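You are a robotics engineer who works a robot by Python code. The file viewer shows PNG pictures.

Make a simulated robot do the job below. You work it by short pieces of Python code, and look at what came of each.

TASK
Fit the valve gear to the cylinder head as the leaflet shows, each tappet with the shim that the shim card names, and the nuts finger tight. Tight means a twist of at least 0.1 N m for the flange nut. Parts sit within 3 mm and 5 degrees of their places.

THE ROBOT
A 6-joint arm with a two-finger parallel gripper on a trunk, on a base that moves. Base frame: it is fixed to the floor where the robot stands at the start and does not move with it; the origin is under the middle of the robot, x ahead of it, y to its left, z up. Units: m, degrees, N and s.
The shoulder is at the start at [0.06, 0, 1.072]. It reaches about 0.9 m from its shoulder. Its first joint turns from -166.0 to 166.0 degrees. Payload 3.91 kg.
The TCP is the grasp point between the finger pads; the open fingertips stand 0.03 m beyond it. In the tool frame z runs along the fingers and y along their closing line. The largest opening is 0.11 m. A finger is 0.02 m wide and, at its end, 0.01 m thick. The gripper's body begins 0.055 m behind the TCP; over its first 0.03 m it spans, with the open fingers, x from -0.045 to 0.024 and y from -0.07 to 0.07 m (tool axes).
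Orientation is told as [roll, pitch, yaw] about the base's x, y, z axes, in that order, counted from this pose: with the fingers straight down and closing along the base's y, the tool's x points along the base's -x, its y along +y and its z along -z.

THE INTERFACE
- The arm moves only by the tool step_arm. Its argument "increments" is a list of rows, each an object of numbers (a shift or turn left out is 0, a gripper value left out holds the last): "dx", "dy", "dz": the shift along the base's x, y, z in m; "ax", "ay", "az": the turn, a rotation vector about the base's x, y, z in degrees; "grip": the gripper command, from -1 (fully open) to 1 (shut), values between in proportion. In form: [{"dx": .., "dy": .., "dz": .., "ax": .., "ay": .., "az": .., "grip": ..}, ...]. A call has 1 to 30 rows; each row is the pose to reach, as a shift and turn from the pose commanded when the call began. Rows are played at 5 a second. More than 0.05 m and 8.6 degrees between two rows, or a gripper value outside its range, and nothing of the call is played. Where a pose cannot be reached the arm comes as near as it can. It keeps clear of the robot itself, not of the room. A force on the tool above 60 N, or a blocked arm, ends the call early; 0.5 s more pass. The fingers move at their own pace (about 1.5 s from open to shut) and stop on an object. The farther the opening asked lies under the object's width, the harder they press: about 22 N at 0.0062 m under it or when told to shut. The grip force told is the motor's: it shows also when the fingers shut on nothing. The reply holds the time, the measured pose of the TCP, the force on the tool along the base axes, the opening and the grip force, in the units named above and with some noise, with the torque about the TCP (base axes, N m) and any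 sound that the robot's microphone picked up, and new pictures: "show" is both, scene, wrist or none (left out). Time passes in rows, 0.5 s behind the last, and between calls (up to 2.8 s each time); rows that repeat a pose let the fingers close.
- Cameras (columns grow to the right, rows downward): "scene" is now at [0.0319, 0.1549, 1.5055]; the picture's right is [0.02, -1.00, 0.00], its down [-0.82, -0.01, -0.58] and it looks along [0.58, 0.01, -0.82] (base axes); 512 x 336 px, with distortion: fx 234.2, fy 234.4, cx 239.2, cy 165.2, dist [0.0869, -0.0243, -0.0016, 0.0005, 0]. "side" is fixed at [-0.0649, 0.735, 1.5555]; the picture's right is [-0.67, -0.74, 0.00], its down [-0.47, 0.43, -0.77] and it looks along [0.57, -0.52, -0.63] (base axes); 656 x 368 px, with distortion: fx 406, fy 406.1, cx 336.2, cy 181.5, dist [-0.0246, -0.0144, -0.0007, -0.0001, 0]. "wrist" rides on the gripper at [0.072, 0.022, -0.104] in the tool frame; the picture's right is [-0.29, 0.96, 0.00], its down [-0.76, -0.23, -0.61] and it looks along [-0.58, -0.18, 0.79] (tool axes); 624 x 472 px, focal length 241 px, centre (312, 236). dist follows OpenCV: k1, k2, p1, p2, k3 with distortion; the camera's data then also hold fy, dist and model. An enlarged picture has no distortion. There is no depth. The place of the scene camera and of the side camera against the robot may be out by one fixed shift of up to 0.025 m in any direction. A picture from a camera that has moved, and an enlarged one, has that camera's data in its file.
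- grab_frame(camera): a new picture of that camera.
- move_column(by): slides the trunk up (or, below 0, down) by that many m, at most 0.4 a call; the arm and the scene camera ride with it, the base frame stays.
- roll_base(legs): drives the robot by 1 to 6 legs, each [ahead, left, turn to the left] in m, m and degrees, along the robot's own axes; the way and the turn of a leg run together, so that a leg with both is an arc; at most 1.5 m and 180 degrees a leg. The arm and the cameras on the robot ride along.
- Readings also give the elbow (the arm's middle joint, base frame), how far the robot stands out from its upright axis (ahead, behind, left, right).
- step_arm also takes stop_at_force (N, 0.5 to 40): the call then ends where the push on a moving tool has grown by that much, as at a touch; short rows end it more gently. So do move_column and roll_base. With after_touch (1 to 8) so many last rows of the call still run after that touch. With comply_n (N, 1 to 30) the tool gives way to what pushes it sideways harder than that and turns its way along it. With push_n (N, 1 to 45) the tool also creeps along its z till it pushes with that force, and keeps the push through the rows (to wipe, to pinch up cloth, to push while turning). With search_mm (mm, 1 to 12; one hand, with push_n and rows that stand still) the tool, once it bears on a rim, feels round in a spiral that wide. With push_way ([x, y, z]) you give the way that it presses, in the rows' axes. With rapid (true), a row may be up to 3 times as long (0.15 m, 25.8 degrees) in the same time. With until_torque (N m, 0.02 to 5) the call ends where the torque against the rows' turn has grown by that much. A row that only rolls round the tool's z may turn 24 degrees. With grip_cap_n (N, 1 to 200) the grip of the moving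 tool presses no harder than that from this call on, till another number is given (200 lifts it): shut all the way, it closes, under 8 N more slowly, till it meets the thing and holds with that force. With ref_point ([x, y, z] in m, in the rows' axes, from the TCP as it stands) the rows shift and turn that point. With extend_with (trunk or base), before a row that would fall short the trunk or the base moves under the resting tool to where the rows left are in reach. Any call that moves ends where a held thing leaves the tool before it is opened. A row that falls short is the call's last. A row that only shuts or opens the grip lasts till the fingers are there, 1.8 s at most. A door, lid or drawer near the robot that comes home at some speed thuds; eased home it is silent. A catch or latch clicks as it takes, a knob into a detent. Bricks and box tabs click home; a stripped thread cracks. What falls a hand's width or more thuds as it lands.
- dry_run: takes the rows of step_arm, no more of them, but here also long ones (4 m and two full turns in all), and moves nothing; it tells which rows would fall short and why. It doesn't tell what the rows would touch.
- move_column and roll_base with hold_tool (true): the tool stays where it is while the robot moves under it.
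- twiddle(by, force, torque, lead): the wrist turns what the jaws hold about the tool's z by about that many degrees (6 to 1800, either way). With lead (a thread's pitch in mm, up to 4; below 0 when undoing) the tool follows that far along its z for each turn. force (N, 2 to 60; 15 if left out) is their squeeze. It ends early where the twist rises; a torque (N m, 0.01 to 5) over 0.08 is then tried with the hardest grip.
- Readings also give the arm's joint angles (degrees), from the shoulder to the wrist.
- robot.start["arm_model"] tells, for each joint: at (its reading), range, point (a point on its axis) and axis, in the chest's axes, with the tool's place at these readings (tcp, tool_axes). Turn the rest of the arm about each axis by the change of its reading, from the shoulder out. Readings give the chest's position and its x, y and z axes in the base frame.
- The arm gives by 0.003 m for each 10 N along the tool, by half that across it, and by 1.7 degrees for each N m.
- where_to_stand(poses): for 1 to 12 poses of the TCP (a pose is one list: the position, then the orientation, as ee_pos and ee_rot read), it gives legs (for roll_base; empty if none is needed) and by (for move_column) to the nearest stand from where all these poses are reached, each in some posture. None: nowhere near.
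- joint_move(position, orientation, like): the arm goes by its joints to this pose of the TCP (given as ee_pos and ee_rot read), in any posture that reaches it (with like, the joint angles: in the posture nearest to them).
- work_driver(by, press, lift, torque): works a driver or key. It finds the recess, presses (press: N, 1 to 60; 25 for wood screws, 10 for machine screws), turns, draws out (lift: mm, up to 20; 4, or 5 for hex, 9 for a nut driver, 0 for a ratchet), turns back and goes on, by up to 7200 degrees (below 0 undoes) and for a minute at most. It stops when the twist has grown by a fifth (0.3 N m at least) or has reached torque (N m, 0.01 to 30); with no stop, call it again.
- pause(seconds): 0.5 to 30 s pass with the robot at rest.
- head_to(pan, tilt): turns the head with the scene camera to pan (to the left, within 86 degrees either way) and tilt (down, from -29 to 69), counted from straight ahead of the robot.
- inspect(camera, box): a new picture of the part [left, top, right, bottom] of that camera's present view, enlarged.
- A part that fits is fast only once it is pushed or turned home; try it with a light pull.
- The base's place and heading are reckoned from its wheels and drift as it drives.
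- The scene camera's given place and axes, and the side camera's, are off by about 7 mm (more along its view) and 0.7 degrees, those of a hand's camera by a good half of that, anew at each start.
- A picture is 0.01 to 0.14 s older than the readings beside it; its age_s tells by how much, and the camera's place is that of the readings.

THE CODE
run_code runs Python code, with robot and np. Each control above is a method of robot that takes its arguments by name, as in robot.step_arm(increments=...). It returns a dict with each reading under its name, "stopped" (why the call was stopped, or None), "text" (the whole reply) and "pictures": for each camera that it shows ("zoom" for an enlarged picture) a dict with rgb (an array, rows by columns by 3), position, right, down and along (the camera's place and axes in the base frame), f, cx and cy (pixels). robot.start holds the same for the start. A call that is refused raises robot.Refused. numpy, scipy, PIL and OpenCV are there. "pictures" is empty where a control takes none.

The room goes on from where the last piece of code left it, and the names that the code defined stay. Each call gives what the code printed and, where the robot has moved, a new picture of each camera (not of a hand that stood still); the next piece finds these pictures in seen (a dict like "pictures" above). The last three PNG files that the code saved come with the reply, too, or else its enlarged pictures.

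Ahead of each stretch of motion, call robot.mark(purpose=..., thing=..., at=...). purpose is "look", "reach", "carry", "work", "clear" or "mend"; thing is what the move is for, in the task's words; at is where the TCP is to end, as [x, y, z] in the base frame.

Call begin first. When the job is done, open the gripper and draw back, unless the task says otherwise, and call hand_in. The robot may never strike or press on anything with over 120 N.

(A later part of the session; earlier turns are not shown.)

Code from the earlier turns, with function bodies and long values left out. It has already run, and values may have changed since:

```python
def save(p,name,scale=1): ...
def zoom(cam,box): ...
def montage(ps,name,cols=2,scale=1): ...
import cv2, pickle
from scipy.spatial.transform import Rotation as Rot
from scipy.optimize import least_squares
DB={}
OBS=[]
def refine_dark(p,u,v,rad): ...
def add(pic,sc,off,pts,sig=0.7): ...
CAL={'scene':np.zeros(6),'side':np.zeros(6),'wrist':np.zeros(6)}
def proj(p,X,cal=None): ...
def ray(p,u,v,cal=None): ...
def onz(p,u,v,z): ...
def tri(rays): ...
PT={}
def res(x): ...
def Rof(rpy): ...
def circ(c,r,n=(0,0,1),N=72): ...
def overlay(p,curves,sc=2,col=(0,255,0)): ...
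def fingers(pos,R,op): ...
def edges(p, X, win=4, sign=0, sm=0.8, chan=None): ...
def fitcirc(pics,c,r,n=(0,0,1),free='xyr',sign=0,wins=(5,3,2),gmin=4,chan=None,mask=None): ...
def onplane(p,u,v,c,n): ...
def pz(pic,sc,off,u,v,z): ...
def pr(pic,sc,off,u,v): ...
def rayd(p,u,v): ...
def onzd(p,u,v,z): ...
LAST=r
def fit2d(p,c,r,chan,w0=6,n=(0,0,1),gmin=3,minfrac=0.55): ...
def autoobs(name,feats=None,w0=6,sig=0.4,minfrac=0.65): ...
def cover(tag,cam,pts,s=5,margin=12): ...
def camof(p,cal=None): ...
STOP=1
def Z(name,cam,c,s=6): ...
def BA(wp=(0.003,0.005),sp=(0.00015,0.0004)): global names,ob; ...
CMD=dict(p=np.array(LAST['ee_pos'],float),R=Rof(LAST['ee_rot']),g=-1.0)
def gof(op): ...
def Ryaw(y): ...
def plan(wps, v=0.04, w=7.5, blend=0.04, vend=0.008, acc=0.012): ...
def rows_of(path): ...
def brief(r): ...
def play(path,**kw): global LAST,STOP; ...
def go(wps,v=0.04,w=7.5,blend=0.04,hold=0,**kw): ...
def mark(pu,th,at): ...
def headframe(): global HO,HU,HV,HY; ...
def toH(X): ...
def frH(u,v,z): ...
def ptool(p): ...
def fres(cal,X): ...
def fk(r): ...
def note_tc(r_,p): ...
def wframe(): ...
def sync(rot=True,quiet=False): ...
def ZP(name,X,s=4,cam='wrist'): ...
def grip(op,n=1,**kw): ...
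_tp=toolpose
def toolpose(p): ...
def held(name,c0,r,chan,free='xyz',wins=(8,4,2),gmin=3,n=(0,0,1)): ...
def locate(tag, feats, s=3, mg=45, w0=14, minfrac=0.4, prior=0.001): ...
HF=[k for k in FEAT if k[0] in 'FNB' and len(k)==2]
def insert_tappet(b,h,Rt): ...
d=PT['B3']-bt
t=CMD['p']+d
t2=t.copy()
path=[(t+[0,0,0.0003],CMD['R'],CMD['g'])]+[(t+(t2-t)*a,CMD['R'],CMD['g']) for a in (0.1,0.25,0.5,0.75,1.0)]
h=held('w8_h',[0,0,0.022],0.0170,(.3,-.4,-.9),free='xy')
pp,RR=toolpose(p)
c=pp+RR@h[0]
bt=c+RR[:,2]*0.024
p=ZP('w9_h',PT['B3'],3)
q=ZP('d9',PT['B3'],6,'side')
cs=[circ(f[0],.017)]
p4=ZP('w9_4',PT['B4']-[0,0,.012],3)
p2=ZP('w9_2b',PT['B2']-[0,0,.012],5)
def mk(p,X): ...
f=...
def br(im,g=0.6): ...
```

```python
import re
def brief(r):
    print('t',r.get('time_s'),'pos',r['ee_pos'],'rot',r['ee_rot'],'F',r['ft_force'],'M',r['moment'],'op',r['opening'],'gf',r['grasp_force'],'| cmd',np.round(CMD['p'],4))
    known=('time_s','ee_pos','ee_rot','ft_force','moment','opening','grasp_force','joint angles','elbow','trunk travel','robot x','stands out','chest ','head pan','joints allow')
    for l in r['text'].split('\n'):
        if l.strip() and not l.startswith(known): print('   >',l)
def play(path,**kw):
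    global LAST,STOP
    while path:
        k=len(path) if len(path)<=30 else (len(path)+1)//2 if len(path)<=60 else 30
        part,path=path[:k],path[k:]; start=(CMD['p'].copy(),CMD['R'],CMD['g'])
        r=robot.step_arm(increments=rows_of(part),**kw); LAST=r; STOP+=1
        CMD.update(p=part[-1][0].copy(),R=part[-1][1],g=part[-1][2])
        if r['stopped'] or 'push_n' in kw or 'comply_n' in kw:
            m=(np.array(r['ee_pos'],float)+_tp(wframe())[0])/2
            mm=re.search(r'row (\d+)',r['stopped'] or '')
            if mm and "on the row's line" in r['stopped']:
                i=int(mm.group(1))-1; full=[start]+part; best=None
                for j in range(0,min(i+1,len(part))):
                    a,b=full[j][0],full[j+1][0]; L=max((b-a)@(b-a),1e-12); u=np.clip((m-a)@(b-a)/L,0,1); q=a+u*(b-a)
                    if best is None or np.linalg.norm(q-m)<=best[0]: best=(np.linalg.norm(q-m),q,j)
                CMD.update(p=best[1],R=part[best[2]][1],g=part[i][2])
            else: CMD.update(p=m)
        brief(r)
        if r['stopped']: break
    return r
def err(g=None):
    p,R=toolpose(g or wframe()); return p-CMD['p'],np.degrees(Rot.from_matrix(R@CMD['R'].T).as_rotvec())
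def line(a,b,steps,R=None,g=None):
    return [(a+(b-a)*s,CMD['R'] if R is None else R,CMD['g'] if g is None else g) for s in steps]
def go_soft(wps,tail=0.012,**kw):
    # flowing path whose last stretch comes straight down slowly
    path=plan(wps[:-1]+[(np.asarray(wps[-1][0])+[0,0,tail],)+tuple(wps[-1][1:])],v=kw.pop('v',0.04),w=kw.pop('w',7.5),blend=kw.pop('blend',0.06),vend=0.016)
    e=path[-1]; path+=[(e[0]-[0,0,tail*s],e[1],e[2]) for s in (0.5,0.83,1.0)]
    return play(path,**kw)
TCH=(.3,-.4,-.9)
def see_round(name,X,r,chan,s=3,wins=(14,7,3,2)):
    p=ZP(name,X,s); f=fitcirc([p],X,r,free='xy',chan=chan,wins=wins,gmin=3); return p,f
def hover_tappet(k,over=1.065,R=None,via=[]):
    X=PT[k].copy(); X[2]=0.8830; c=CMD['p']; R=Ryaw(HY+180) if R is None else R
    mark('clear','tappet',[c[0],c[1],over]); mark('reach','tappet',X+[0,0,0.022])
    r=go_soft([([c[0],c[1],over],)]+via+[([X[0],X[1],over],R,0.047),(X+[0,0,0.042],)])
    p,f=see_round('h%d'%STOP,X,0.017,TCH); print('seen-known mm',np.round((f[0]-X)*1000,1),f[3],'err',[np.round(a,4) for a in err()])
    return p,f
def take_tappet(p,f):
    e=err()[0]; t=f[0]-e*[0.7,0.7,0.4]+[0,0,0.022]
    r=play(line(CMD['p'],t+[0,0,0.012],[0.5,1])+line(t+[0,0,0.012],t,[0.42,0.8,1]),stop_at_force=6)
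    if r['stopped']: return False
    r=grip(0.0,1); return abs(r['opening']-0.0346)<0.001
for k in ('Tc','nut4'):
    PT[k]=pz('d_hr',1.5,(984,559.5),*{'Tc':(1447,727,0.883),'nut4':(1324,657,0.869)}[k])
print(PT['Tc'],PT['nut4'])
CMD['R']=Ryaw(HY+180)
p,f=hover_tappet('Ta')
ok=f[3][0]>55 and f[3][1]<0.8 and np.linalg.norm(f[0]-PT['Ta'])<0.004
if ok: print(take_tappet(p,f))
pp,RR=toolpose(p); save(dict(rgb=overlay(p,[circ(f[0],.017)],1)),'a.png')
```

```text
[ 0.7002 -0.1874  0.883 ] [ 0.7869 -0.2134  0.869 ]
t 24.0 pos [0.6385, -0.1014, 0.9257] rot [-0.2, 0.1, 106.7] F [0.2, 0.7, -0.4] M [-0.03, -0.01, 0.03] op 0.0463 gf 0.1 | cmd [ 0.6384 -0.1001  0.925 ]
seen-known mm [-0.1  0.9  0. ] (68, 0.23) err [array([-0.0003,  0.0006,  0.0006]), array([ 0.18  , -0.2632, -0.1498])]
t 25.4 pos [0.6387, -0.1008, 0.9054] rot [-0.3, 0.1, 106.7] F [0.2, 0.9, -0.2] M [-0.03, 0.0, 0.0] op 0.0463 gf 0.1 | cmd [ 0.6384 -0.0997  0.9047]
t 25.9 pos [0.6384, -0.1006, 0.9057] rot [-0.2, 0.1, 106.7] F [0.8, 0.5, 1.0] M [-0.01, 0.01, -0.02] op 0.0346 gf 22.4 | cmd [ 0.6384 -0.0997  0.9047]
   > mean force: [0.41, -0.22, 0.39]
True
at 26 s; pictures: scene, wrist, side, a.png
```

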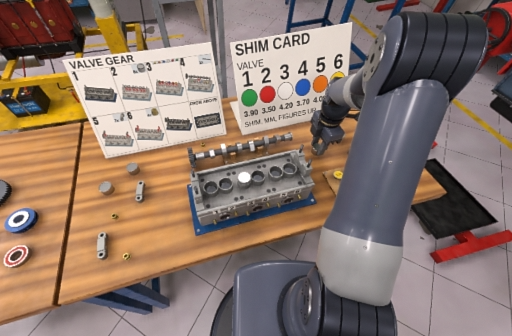

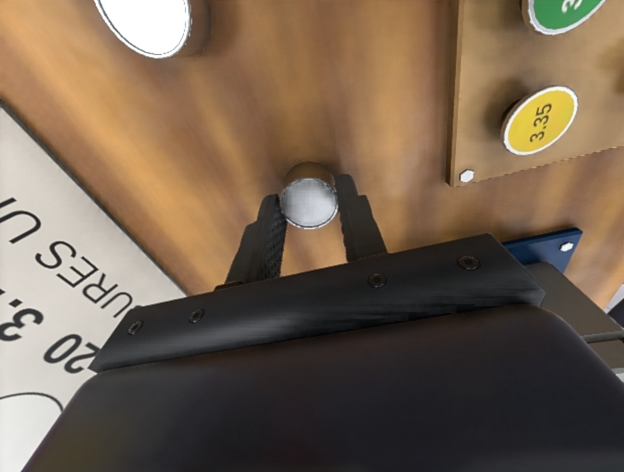

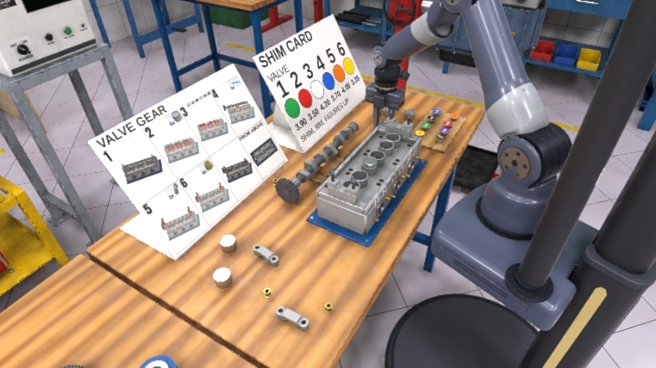

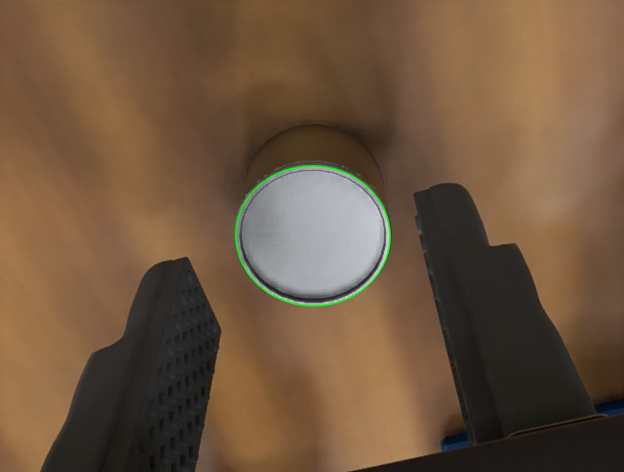

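```python
CMD['R']=Rot.from_rotvec(np.radians([0.18,-0.24,-0.14])).as_matrix()@CMD['R']
FILLED={'B3'}
def locate(tag,feats,s=3,mg=45,w0=14,minfrac=0.5,prior=0.001,quiet=False):
    nms=cover(tag,'wrist',[PT[k] for k in feats],s,mg)
    for it,w in enumerate((w0,5)):
        OBS[:]=[o for o in OBS if o[0] not in nms]
        for nm in nms: autoobs(nm,feats,w0=w,sig=0.6,minfrac=minfrac)
        oo=[o for o in OBS if o[0] in nms]
        if not oo: print('no marks'); return nms
        def f(e):
            CAL['st'][STOP]=e; return np.r_[np.concatenate([(proj(DB[o[0]],PT[o[1]])-o[2:4])/0.7 for o in oo]),e[:3]/prior,e[3:]/0.001]
        s_=least_squares(f,np.zeros(6),x_scale=0.001,loss='soft_l1'); s_=least_squares(f,s_.x,x_scale=0.001,loss='cauchy'); f(s_.x)
    e=np.abs(s_.fun[:-6]).reshape(-1,2).max(1); bad=[id(o) for o,a in zip(oo,e) if a>3]; OBS[:]=[o for o in OBS if id(o) not in bad]
    print('marks',sorted({o[1] for o,a in zip(oo,e) if a<=3}),'corr',np.round(s_.x*1000,2),'med',np.round(np.median(e),2))
    return nms
def headmarks(skip=()): return [k for k in HF if k not in FILLED and k not in skip]
def in_hand(z0,r=0.017,chan=TCH):
    ZP('hh%d'%STOP,CMD['p']+CMD['R']@[0,0,z0],3); h=held('hh%d'%STOP,[0,0,z0],r,chan,free='xy',wins=(14,7,3,2)); return h
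def tool_z(): return (toolpose(wframe())[0][2]+LAST['ee_pos'][2]+CMD['p'][2]+0.0002)/3
def carry_tappet(bk,over=1.095,R=None):
    global H_
    H_=in_hand(tool_z()-0.8830); print('in hand',H_[0],H_[3]); h=H_[0]; R=Ryaw(HY+180) if R is None else R
    b=PT[bk]; t=b-R@np.array([h[0],h[1],0]); t[2]=b[2]+h[2]+0.025+0.005; c=CMD['p']
    mark('carry','tappet',t-[0,0,0.02])
    r=go_soft([([c[0],c[1],over],),([t[0],t[1],over],R),(t,)])
    return offset_tappet(bk)
def offset_tappet(bk):
    locate('L%d'%STOP,headmarks([bk])); h=in_hand(H_[0][2])[0]
    pp,RR=toolpose(wframe()); bt=pp+RR@(h+[0,0,0.025]); d=bt-PT[bk]
    print('bottom-bore mm',np.round(d*1000,2),'err',[np.round(a,4) for a in err()]); return d
def lower_tappet(bk,d,gain=0.8):
    t=CMD['p']-d*[gain,gain,0]; t1=t-[0,0,max(d[2]-0.002,0)]; t2=t-[0,0,d[2]+0.0145]
    return play(line(CMD['p'],t1,[1])+line(t1,t2,[0.15,0.35,0.6,0.85,1]),stop_at_force=5)
d=carry_tappet('B4')
r=lower_tappet('B4',d)
d=offset_tappet('B4')
montage([DB['hh%d'%STOP],ZP('dd',PT['B4'],6,'side')],'a.png',2)
```

```text
in hand [ 0.0006 -0.0004  0.022 ] (61, 0.19)
t 30.2 pos [0.469, 0.1142, 1.0091] rot [-0.2, 0.1, 106.7] F [0.4, -0.1, -0.1] M [0.0, 0.03, 0.0] op 0.0345 gf 21.9 | cmd [0.4694 0.1143 1.0087]
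marks ['B5', 'B6', 'F2', 'F3', 'F4', 'F5', 'N4', 'N5'] corr [ 0.86 -0.24  0.04 -0.01 -0.14 -0.04] med 0.28
bottom-bore mm [-1.14 -0.08  5.43] err [array([-0.0013, -0.0001,  0.0004]), array([ 0.0362, -0.226 , -0.0984])]
t 31.8 pos [0.4697, 0.1142, 0.9898] rot [-0.2, 0.1, 106.7] F [0.6, -0.9, -0.3] M [-0.02, 0.01, -0.02] op 0.0345 gf 21.9 | cmd [0.4703 0.1143 0.9887]
marks ['B5', 'F2', 'F3', 'F4', 'F5', 'N3', 'N4', 'N5'] corr [-0.07  0.06  1.43  0.22  0.03 -0.5 ] med 0.38
bottom-bore mm [  0.31   0.21 -13.77] err [array([-0.0007,  0.0001,  0.0012]), array([-0.0343, -0.1683, -0.0855])]
at 32 s; pictures: scene, wrist, side, a.png
```

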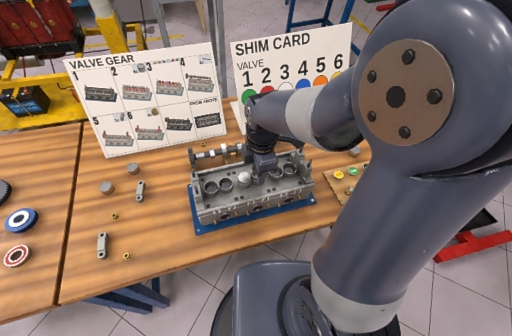

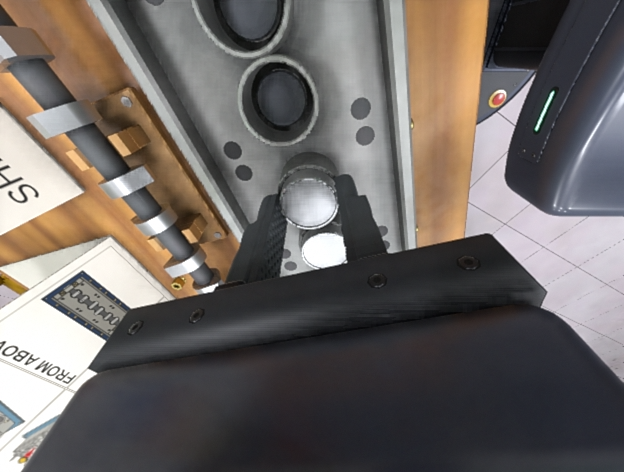

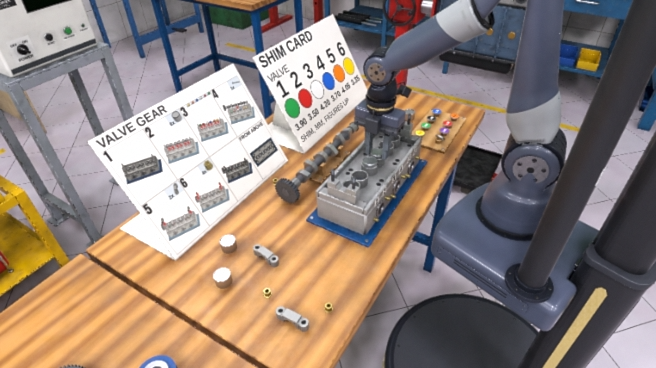

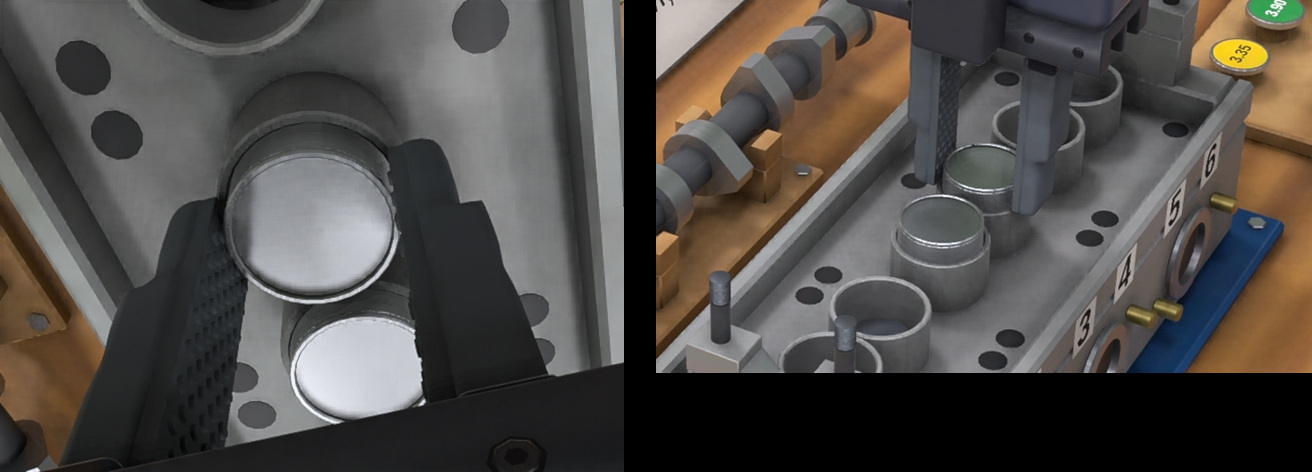

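```python
def release_tappet(bk):
    mark('clear','tappet',CMD['p']); grip(0.046,1); FILLED.add(bk)
    locate('L%d'%STOP,headmarks())
    p=ZP('r%d'%STOP,PT[bk]+[0,0,.009],3)
    f=fitcirc([p],PT[bk]+[0,0,0.009],0.017,free='z',chan=TCH,wins=(10,5,3)); print(bk,'proud mm',round((f[0]-PT[bk])[2]*1000,1),f[3])
    return p,(f[0]-PT[bk])[2]
def fetch(k,**kw):
    p,f=hover_tappet(k,**kw)
    ok=f[3][0]>50 and f[3][1]<0.8 and np.linalg.norm(f[0]-PT[k])<0.005
    if ok: ok=take_tappet(p,f)
    return ok,overlay(p,[circ(f[0],.017)],1)
p1,hh=release_tappet('B4'); ims=[p1]
if abs(hh-0.009)<0.0013:
    ok,im=fetch('Tb'); ims.append(im)
    if ok:
        d=carry_tappet('B5'); r=lower_tappet('B5',d,0.7); d=offset_tappet('B5'); ims.append(DB['hh%d'%STOP])
montage(ims,'a.png',3)
```

```text
t 32.4 pos [0.4696, 0.1141, 0.9898] rot [-0.2, 0.0, 107.2] F [0.4, 0.3, -0.2] M [0.02, -0.06, 0.01] op 0.0462 gf 0.0 | cmd [0.4703 0.1143 0.9887]
   > mean force: [0.24, 0.27, 0.57]
marks ['B5', 'F2', 'F3', 'F4', 'F5', 'N4', 'N5'] corr [-0.79 -1.28  0.36 -0.23  0.01 -0.22] med 0.23
B4 proud mm 10.0 (71, 0.3)
t 37.2 pos [0.6312, -0.2214, 0.9263] rot [-0.2, 0.0, 107.2] F [-0.4, -0.1, -0.3] M [0.01, 0.01, 0.0] op 0.0462 gf 0.1 | cmd [ 0.6307 -0.2218  0.925 ]
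seen-known mm [0.3 0.5 0. ] (73, 0.48) err [array([0.0002, 0.0003, 0.0008]), array([ 0.0451, -0.0789,  0.4138])]
t 38.6 pos [0.6312, -0.2228, 0.9059] rot [-0.2, 0.0, 107.2] F [-0.4, -0.1, -0.1] M [0.0, 0.0, -0.02] op 0.0462 gf 0.0 | cmd [ 0.6308 -0.2214  0.9047]
t 39.4 pos [0.6316, -0.223, 0.906] rot [-0.1, -0.1, 107.2] F [-0.5, 0.2, 2.1] M [0.0, 0.0, 0.0] op 0.0346 gf 22.5 | cmd [ 0.6308 -0.2214  0.9047]
   > mean force: [-0.32, 0.17, 0.52]
in hand [ 0.0001 -0.0005  0.0225] (58, 0.32)
t 43.9 pos [0.4839, 0.0634, 1.0105] rot [-0.1, 0.0, 107.2] F [-0.6, 1.2, -0.2] M [0.01, 0.01, -0.02] op 0.0346 gf 22.3 | cmd [0.4848 0.0631 1.0092]
marks ['B6', 'F6', 'N4', 'N5', 'N6'] corr [-0.57  1.05  0.15  0.03  0.08  0.23] med 0.48
bottom-bore mm [-0.79  0.08  6.05] err [array([-0.0009,  0.0001,  0.001 ]), array([ 0.0424, -0.1396,  0.4109])]
t 46.2 pos [0.4847, 0.0631, 0.9909] rot [-0.1, 0.0, 107.2] F [1.0, 1.3, 1.0] M [0.03, 0.01, -0.03] op 0.0346 gf 22.4 | cmd [0.4854 0.0631 0.9907]
   > stopped in row 6: the force on the tool changed by as much as was asked; the commanded pose now lies on the row's line, as far along as the tool got
marks ['B6', 'F6', 'N4', 'N5', 'N6'] corr [-1.15  0.33 -0.6  -0.16 -0.07  0.37] med 0.41
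bottom-bore mm [ -0.32   0.19 -14.29] err [array([-0.0009,  0.0002, -0.0008]), array([ 0.1298, -0.0692,  0.4026])]
at 46 s; pictures: scene, wrist, side, a.png
```

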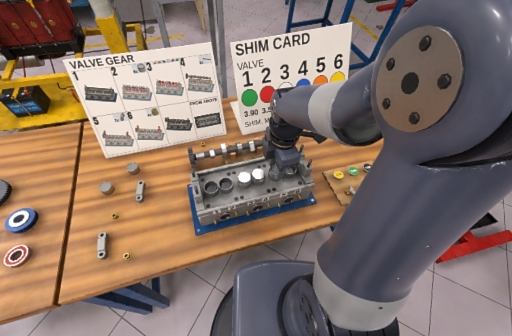

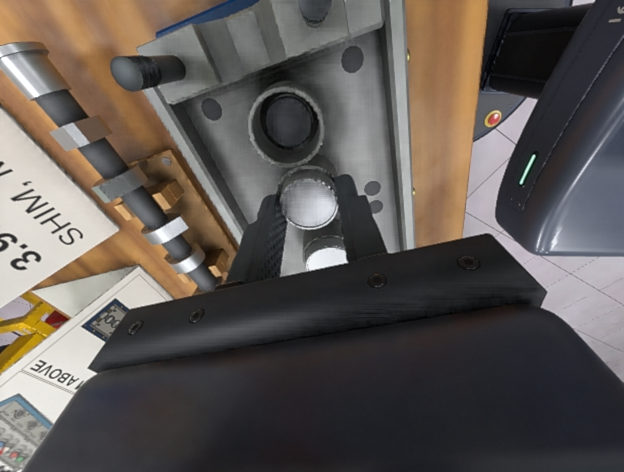

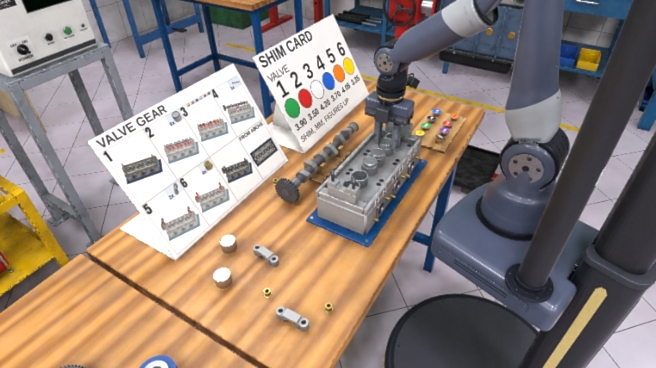

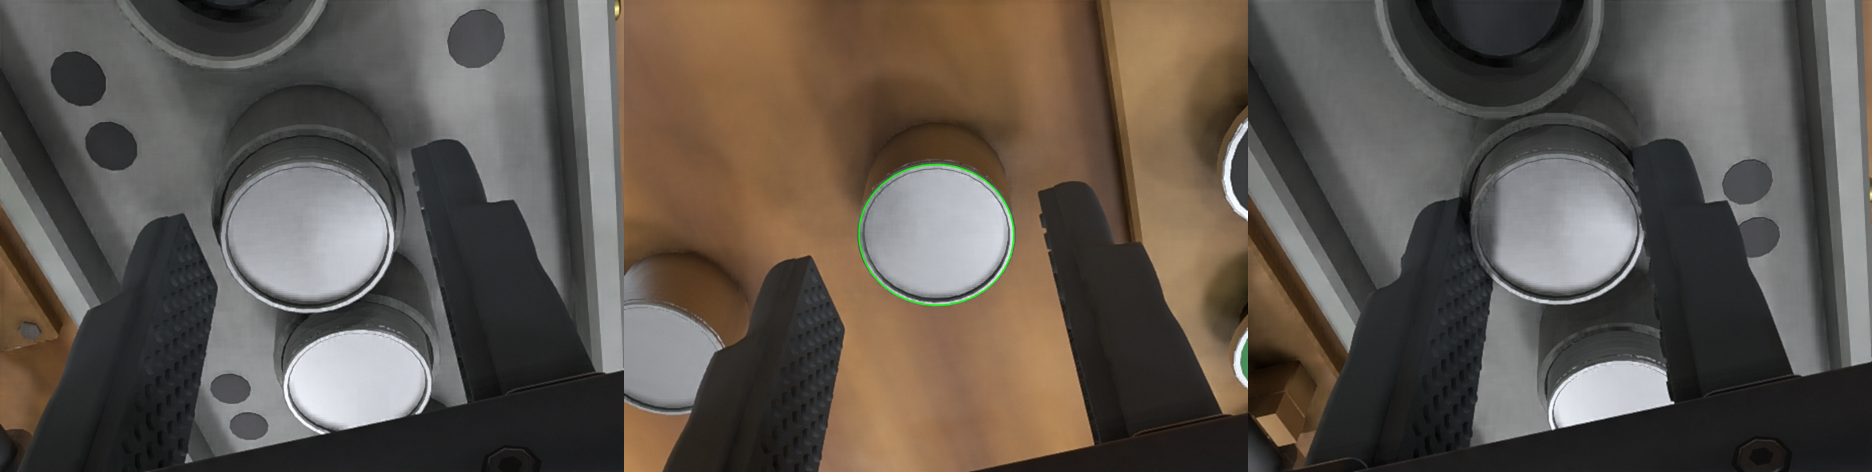

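```python
p1,hh=release_tappet('B5'); ims=[p1]
if abs(hh-0.0095)<0.0013:
    ok,im=fetch('Tc'); ims.append(im)
    if ok:
        d=carry_tappet('B6'); ims.append(DB['hh%d'%STOP])
montage(ims,'a.png',3)
```

```text
t 47.0 pos [0.4845, 0.0631, 0.9911] rot [-0.1, 0.0, 107.2] F [-0.4, -0.2, -0.1] M [0.04, 0.02, -0.04] op 0.0462 gf 0.1 | cmd [0.4854 0.0631 0.9907]
   > mean force: [0.12, 0.19, 0.29]
marks ['B6', 'F6', 'N6'] corr [-1.14  0.22 -0.6  -0.15 -0.04  0.32] med 0.77
B5 proud mm 9.5 (71, 1.16)
t 51.2 pos [0.7004, -0.1876, 0.9233] rot [0.0, -0.1, 107.2] F [-0.5, -0.7, 0.0] M [0.01, -0.01, -0.01] op 0.0462 gf 0.1 | cmd [ 0.7002 -0.1874  0.925 ]
seen-known mm [-0.6  0.6  0. ] (68, 0.4) err [array([-0.0002,  0.0004, -0.0013]), array([0.0006, 0.0976, 0.531 ])]
t 52.6 pos [0.6997, -0.1881, 0.9037] rot [-0.1, -0.1, 107.2] F [-0.5, 0.0, -0.2] M [0.02, -0.01, 0.03] op 0.0462 gf 0.0 | cmd [ 0.6998 -0.187   0.9055]
t 53.4 pos [0.6996, -0.1881, 0.9038] rot [0.0, -0.2, 107.2] F [-0.8, -0.1, 0.2] M [-0.01, 0.03, -0.03] op 0.0341 gf 21.8 | cmd [ 0.6998 -0.187   0.9055]
   > mean force: [-0.13, -0.08, -0.06]
in hand [ 0.0004 -0.0005  0.0217] (53, 0.41)
t 57.9 pos [0.4971, 0.0237, 1.0073] rot [0.0, -0.1, 107.2] F [0.1, 0.6, -0.1] M [0.05, -0.02, 0.01] op 0.0341 gf 22.1 | cmd [0.4967 0.0242 1.0084]
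marks ['F4', 'F5'] corr [ 0.22  0.5   0.4   0.12 -0.05 -0.02] med 0.11
bottom-bore mm [-0.77 -0.25  4.16] err [array([-0.0008, -0.0002, -0.0008]), array([0.0418, 0.0488, 0.4595])]
at 58 s; pictures: scene, wrist, side, a.png
```

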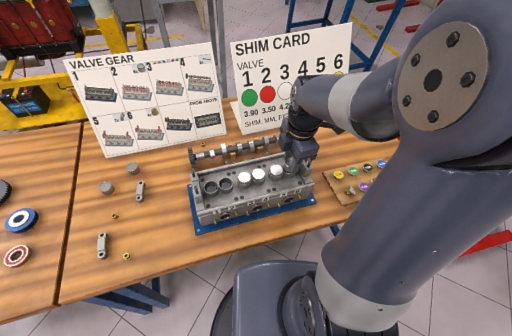

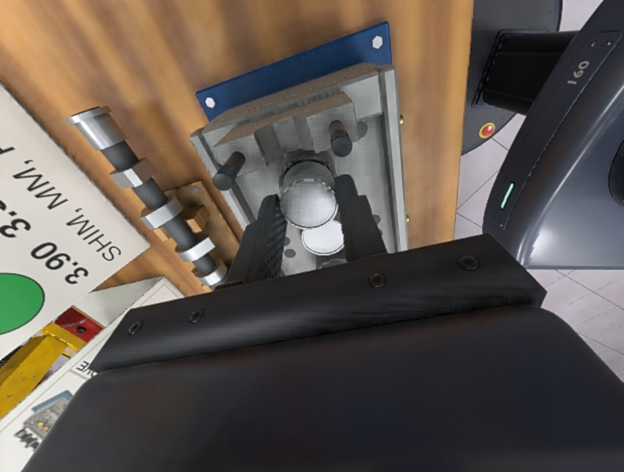

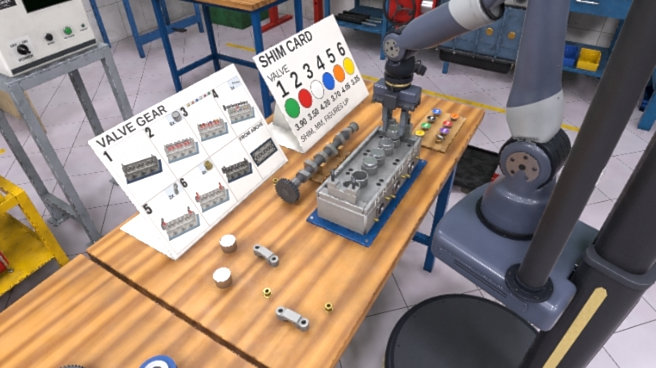

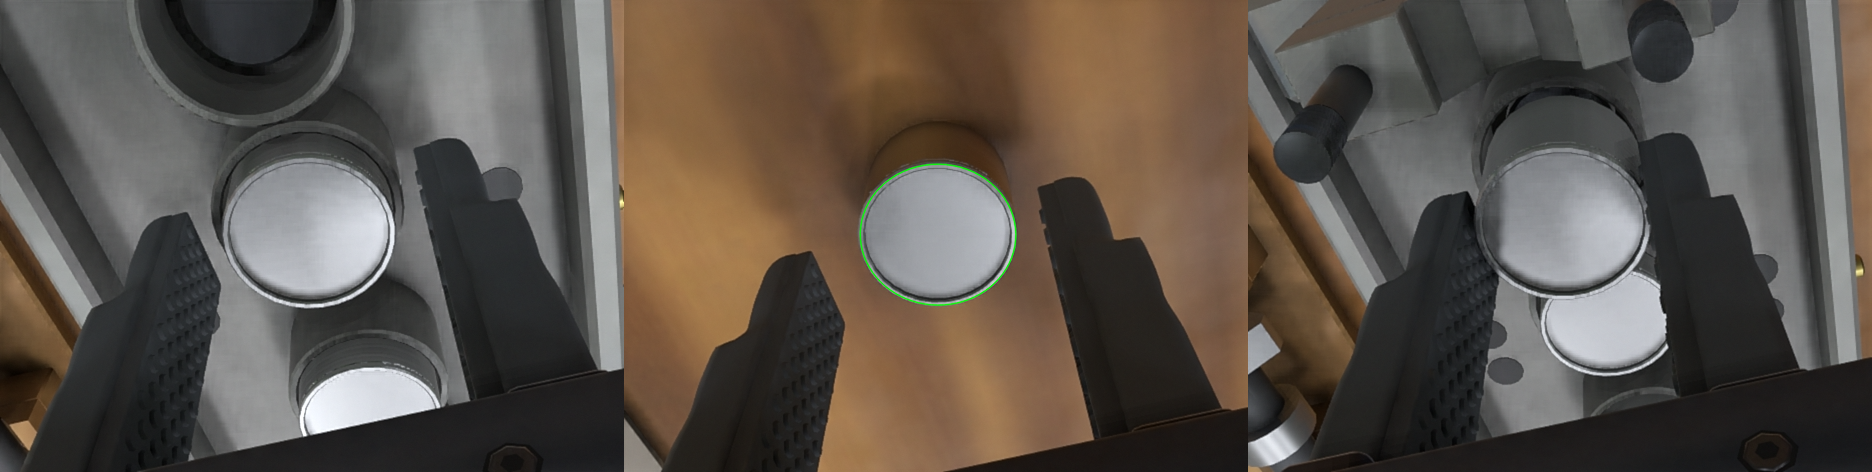

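```python
HF+=['PNR','PFR','PNL','PFL']
d=offset_tappet('B6')
a=ZP('st_rf',PT['SRF'],5); b=ZP('st_rn',PT['SRN'],5); c=ZP('tw_r',frH(0.152,0,0.98),2.5)
montage([br(overlay(a,[circ(PT['SRF'],.004)],1)),br(overlay(b,[circ(PT['SRN'],.004)],1)),br(overlay(c,[circ(PT['B6'],.0178)],1))],'a.png',3)
r=lower_tappet('B6',d,0.7); d=offset_tappet('B6')
```

```text
marks ['F4', 'F5', 'PFR', 'PNR'] corr [ 0.21  0.35  0.46  0.23  0.14 -0.3 ] med 0.38
bottom-bore mm [-0.79 -0.38  4.23] err [array([-0.0008, -0.0003, -0.0008]), array([0.0479, 0.0595, 0.4436])]
t 59.4 pos [0.4971, 0.0251, 0.9897] rot [0.0, -0.1, 107.2] F [0.9, 0.1, -0.9] M [0.0, -0.02, -0.02] op 0.0341 gf 21.5 | cmd [0.4972 0.0245 0.9897]
marks ['F4', 'F5', 'PFR', 'PNR'] corr [-0.72 -1.27  1.38  0.05  0.07  0.09] med 0.33
bottom-bore mm [ -0.26   0.35 -13.56] err [array([-0.0007,  0.0001,  0.0002]), array([0.0399, 0.1368, 0.4018])]
at 59 s; pictures: scene, wrist, side, a.png
```

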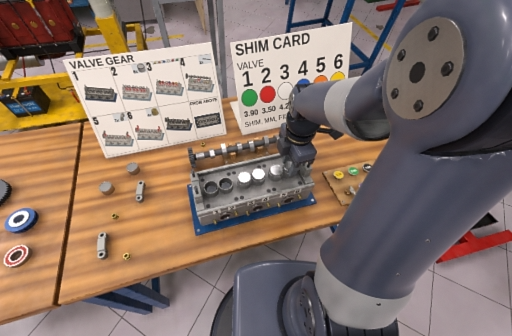

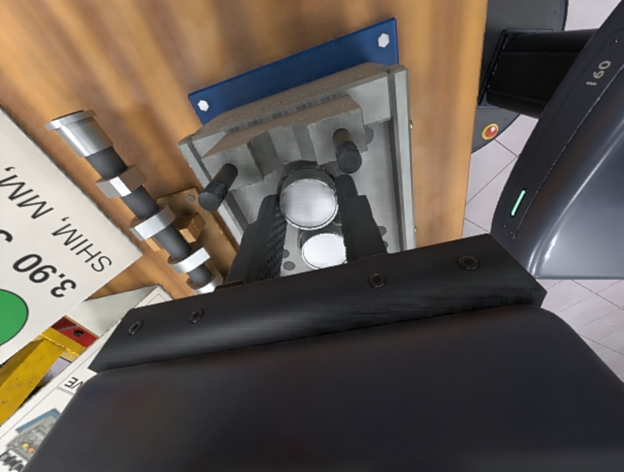

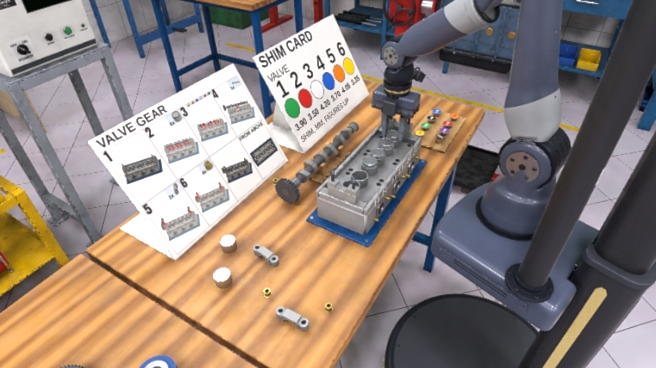

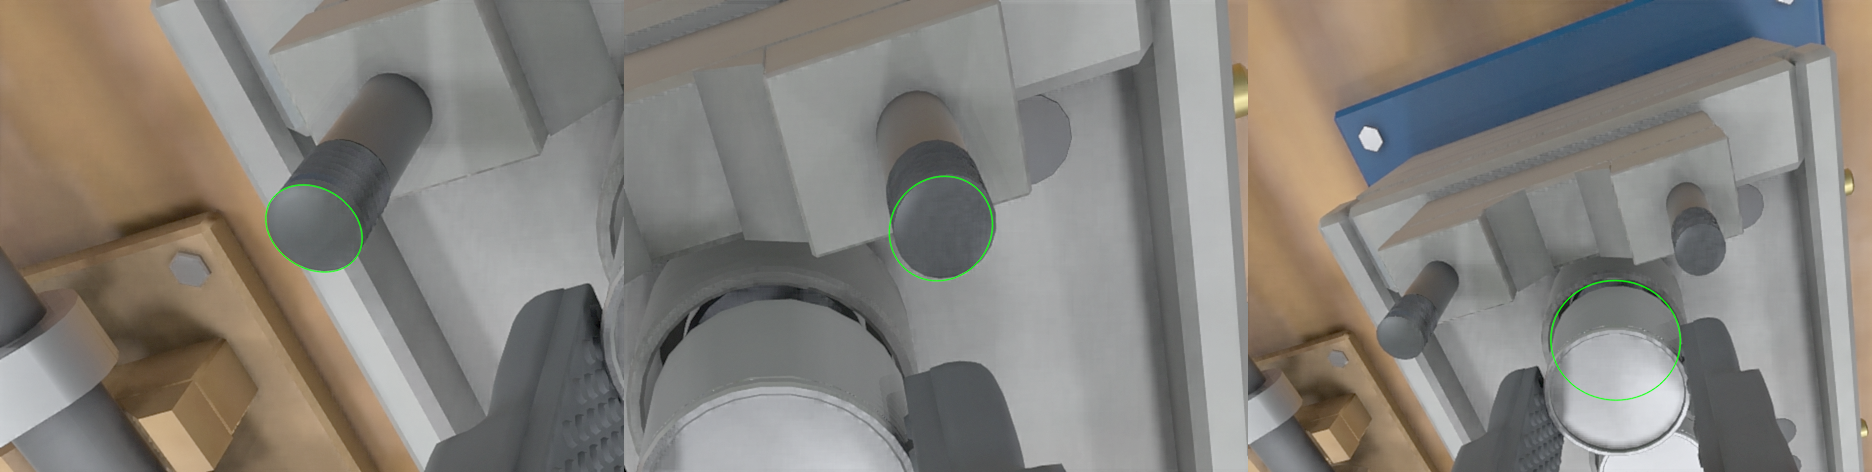

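```python
a=ZP('st_rf2',PT['SRF'],5); b=ZP('st_rn2',PT['SRN'],5)
p1,hh=release_tappet('B6'); ims=[p1]
if abs(hh-0.0095)<0.0013:
    ok,im=fetch('Te'); ims.append(im)
    if ok:
        for k in ('CA1','CA2'): ZP('c_'+k,PT[k],4)
        d=carry_tappet('B2'); r=lower_tappet('B2',d,0.7); d=offset_tappet('B2'); ims.append(DB['hh%d'%STOP])
montage(ims,'a.png',3)
```

```text
t 60.1 pos [0.4959, 0.0249, 0.9893] rot [0.0, -0.1, 107.2] F [-0.5, 0.4, -0.2] M [0.04, -0.03, -0.04] op 0.0465 gf 0.0 | cmd [0.4972 0.0245 0.9897]
   > mean force: [-0.3, 0.02, 0.22]
marks ['F4', 'F5', 'PFR', 'PNR'] corr [ 0.44 -0.15 -0.08  0.06 -0.12  0.02] med 0.27
B6 proud mm 10.1 (71, 0.53)
t 65.4 pos [0.5424, 0.5144, 0.9245] rot [0.0, -0.1, 107.2] F [0.5, 0.5, -0.4] M [0.0, -0.01, 0.01] op 0.0465 gf 0.1 | cmd [0.5436 0.5138 0.925 ]
seen-known mm [0.4 2.1 0. ] (65, 0.27) err [array([-0.001 ,  0.0024, -0.0016]), array([-0.0408,  0.0849,  0.3057])]
t 67.4 pos [0.5444, 0.5151, 0.9059] rot [0.0, -0.1, 107.2] F [0.3, 0.7, 0.1] M [-0.03, 0.02, -0.04] op 0.0465 gf 0.0 | cmd [0.5447 0.5143 0.9056]
t 68.2 pos [0.5446, 0.515, 0.9058] rot [0.4, 0.1, 107.3] F [-0.1, 0.1, 0.3] M [0.03, -0.04, 0.01] op 0.0341 gf 21.9 | cmd [0.5447 0.5143 0.9056]
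   > mean force: [0.05, -0.09, 0.27]
in hand [-0.0007 -0.0006  0.0226] (61, 0.64)
t 72.7 pos [0.4411, 0.2036, 1.0077] rot [0.4, 0.2, 107.3] F [-0.8, 0.4, -0.9] M [-0.01, 0.0, -0.04] op 0.0341 gf 22.3 | cmd [0.4423 0.2027 1.0091]
marks ['F1', 'F2', 'F3', 'N2', 'N3'] corr [-1.09 -0.75  0.35  0.05  0.1   0.05] med 0.09
bottom-bore mm [-1.13 -0.16  3.91] err [array([-0.0009,  0.    , -0.0011]), array([-0.2997,  0.1877,  0.3865])]
t 74.2 pos [0.4429, 0.2031, 0.9905] rot [0.4, 0.1, 107.3] F [-0.2, 0.1, -1.2] M [0.03, -0.03, -0.02] op 0.0341 gf 22.2 | cmd [0.4431 0.2029 0.9907]
marks ['B1', 'F1', 'F2', 'F3', 'N2', 'N3'] corr [-0.48 -0.76 -0.58 -0.05  0.51 -1.85] med 0.32
bottom-bore mm [ -0.11  -0.07 -13.6 ] err [array([-0.0006,  0.0001, -0.0002]), array([-0.135 ,  0.1506,  0.4207])]
at 74 s; pictures: scene, wrist, side, a.png
```

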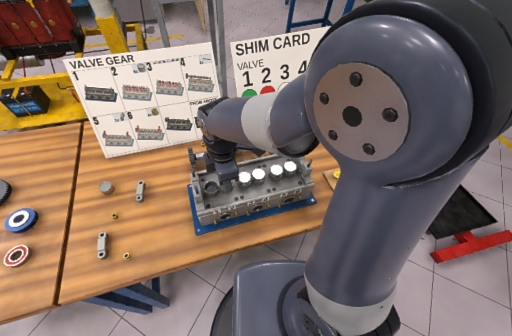

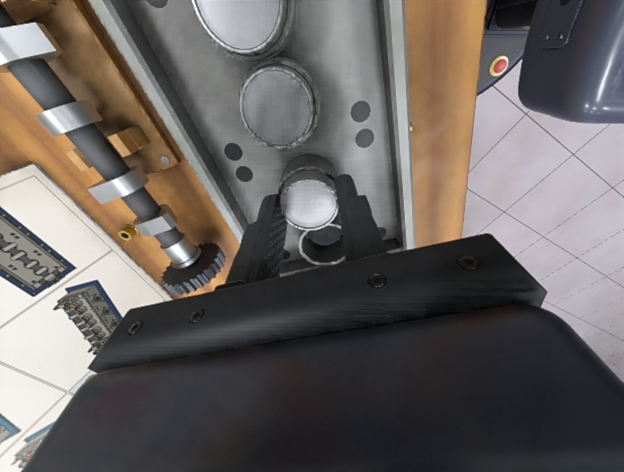

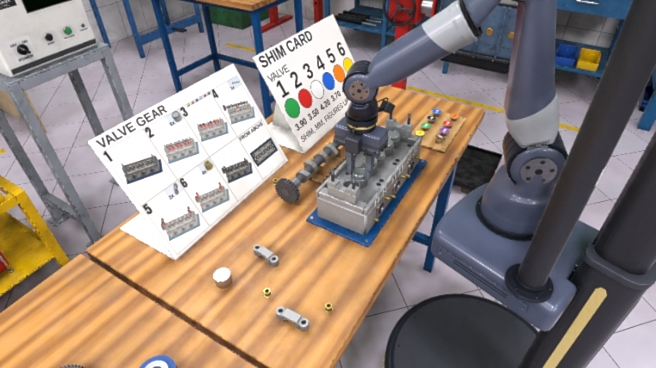

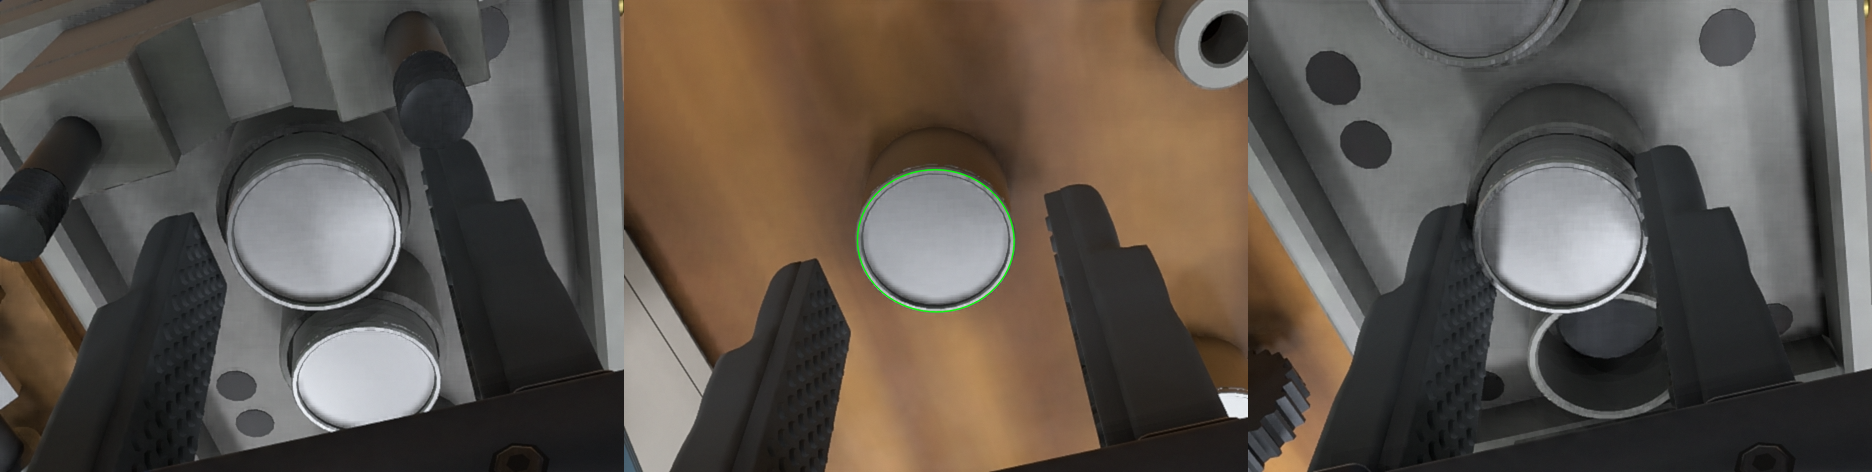

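```python
p1,hh=release_tappet('B2'); ims=[p1]
if abs(hh-0.0097)<0.0013:
    ok,im=fetch('Tf'); ims.append(im)
    if ok:
        for k in ('CA1','CA2','nut1'): ZP('c2_'+k,PT[k],4)
        d=carry_tappet('B1'); r=lower_tappet('B1',d,0.7); d=offset_tappet('B1'); ims.append(DB['hh%d'%STOP])
montage(ims,'a.png',3)
```

```text
t 74.8 pos [0.4426, 0.2016, 0.9905] rot [0.4, 0.2, 107.3] F [-1.0, 0.4, 0.2] M [0.02, 0.01, 0.01] op 0.046 gf 0.0 | cmd [0.4431 0.2029 0.9907]
   > mean force: [-0.06, 0.09, -0.92]
marks ['B1', 'F1', 'F2', 'F3', 'N2', 'N3'] corr [-0.23  0.1  -0.68  0.14  0.03  1.39] med 0.23
B2 proud mm 10.0 (72, 0.52)
t 79.3 pos [0.468, 0.5704, 0.9239] rot [0.4, 0.2, 107.3] F [-0.4, -0.3, 0.4] M [0.0, 0.01, -0.03] op 0.046 gf 0.1 | cmd [0.4693 0.5716 0.925 ]
seen-known mm [0.9 1.  0. ] (65, 0.2) err [array([-0.0004, -0.0001, -0.0018]), array([-0.114 ,  0.2505,  0.4355])]
t 80.6 pos [0.4697, 0.5716, 0.9045] rot [0.4, 0.2, 107.3] F [-0.1, 0.3, 0.9] M [-0.03, -0.01, -0.02] op 0.046 gf 0.3 | cmd [0.4706 0.5727 0.9057]
t 81.2 pos [0.4693, 0.5718, 0.9049] rot [0.1, -0.1, 107.3] F [1.0, 0.1, -0.4] M [-0.01, -0.03, 0.02] op 0.0344 gf 21.3 | cmd [0.4706 0.5727 0.9057]
   > mean force: [-0.16, 0.29, -0.07]
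in hand [-0.0002 -0.0005  0.0221] (56, 0.46)
t 86.2 pos [0.4294, 0.2413, 1.0085] rot [0.2, -0.1, 107.3] F [-0.8, 0.0, -0.8] M [0.01, 0.0, -0.04] op 0.0346 gf 22.0 | cmd [0.4304 0.2424 1.0087]
marks ['F2', 'F3', 'N1', 'N2', 'N3'] corr [-0.87 -0.83 -0.47  0.02  0.29 -0.64] med 0.42
bottom-bore mm [-1.44 -0.58  4.72] err [array([-0.0012, -0.0006, -0.0003]), array([0.0036, 0.2213, 0.4332])]
t 87.9 pos [0.4311, 0.2414, 0.9901] rot [0.1, -0.1, 107.3] F [-1.4, -0.3, 1.7] M [0.04, -0.01, -0.01] op 0.0346 gf 21.9 | cmd [0.4314 0.2429 0.9895]
marks ['F2', 'F3', 'N1', 'N2', 'N3'] corr [ 0.3  -0.45  0.19  0.01  0.05 -0.1 ] med 0.18
bottom-bore mm [ -0.18  -0.01 -13.88] err [array([-0.0008, -0.0005,  0.0003]), array([0.1112, 0.2523, 0.3988])]
at 88 s; pictures: scene, wrist, side, a.png
```

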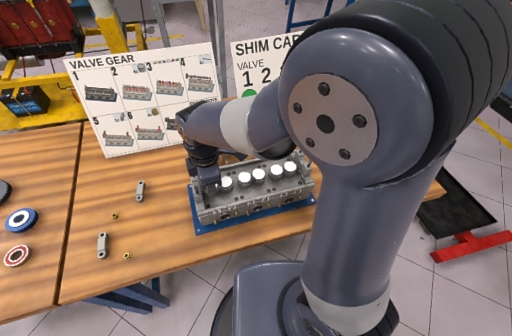

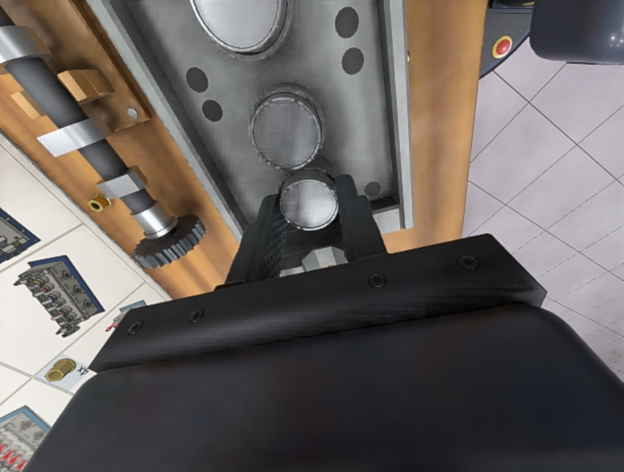

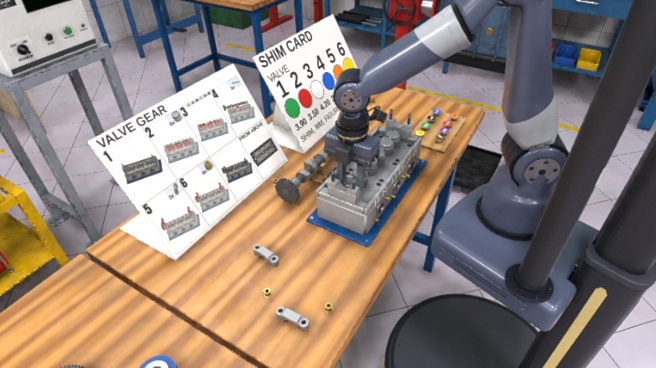

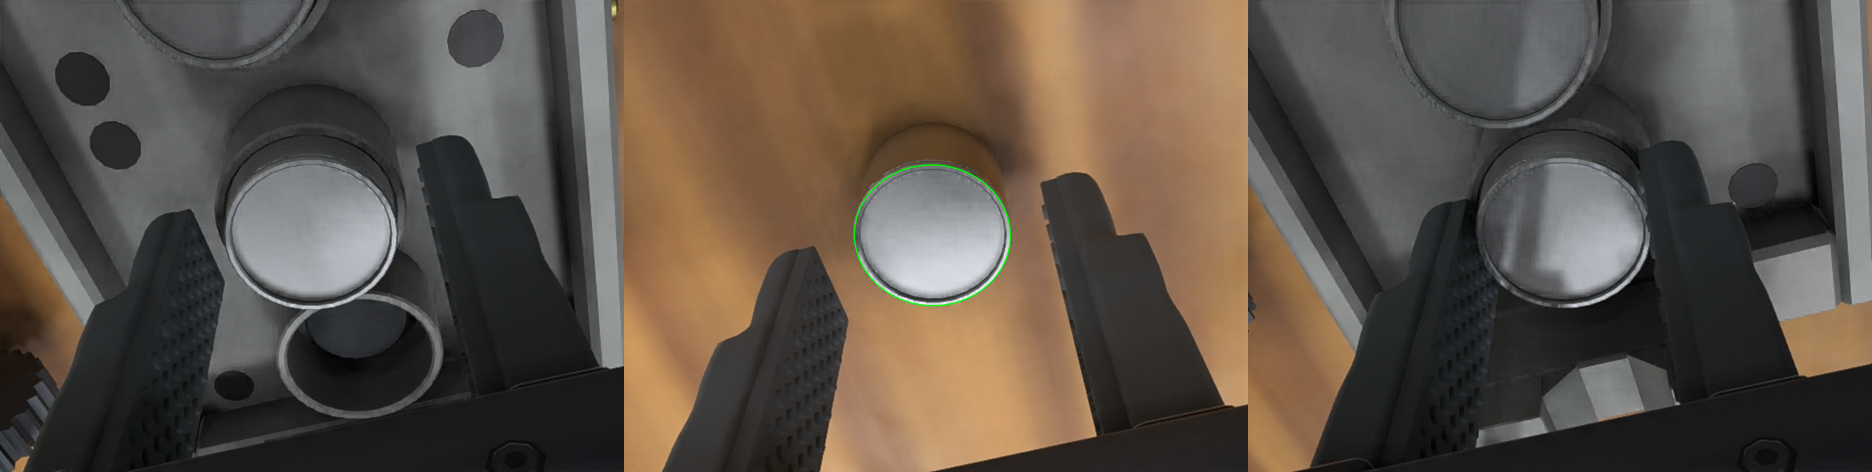

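```python
p1,hh=release_tappet('B1')
top=PT['B1']+[0,0,0.010]
a=ZP('rec',top,6); 
f=fitcirc([a],top,0.017,free='xyr',chan=TCH,wins=(8,4,3)); print(f); c=f[0]
im=overlay(a,[circ(c,0.0156)[::1][:8],circ(c,0.0156)[18:26],circ(c,0.0156)[36:44],circ(c,0.0156)[54:62],circ(c-[0,0,.002],0.0156)[9:17],circ(c-[0,0,.002],0.0156)[27:35],circ(c-[0,0,.002],0.0156)[45:53],circ(c-[0,0,.002],0.0156)[63:71]],2)
save(dict(rgb=br(im)),'a.png')
# white shim
Wc=tri([pr('s_w',2,(0,0),542,310),pr('w_w',2,(0,0),564,465),pr('w4_2',1,(0,0),521,133)]); print(Wc)
n0=np.array([-0.1,-0.77,0.63])
fw=fitcirc(['w4_2','w_w','w1_1','s_w','s1_1'],Wc,0.0134,n=n0,free='xyzab',chan=(-.58,-.58,-.58),wins=(6,4,3,2)); print(fw, np.degrees(np.arccos(fw[2][2])),np.degrees(np.arctan2(fw[2][1],fw[2][0])))
cs=[circ(fw[0],.0134,fw[2]),circ(fw[0]-fw[2]*0.0042,.0152,fw[2])]
def crop(p,X,cs,w=70,sc=3):
    im=overlay(p,cs,sc); u,v=(proj(p,X)*sc).astype(int); w=int(w*sc); im=cv2.copyMakeBorder(im,w,w,w,w,cv2.BORDER_CONSTANT); return im[max(v,0):v+2*w,max(u,0):u+2*w]
montage([crop(DB['w4_2'],fw[0],cs,110,2)]+[crop(DB[k],fw[0],cs) for k in ('w_w','w1_1','s_w','d_w','d3')],'b.png',3)
```

```text
t 88.5 pos [0.4312, 0.2424, 0.99] rot [0.1, 0.0, 107.3] F [0.3, -0.2, -0.1] M [0.03, 0.01, 0.02] op 0.0464 gf 0.1 | cmd [0.4314 0.2429 0.9895]
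   > mean force: [-0.8, 0.26, 1.35]
marks ['F2', 'F3', 'N2', 'N3'] corr [-1.23 -0.69  0.53 -0.07  0.07 -0.17] med 0.1
B1 proud mm 9.2 (70, 0.63)
(array([0.431 , 0.2423, 0.9666]), np.float64(0.017028866347629484), array([0., 0., 1.]), (71, 0.25))
[ 0.4734 -0.1747  0.8797]
(array([ 0.473 , -0.1746,  0.8806]), np.float64(0.0134), array([ 0.0611, -0.6974,  0.7141]), (342, 0.25)) 44.43057369451467 -84.99217570900788
at 89 s; pictures: scene, wrist, side, a.png, b.png
```

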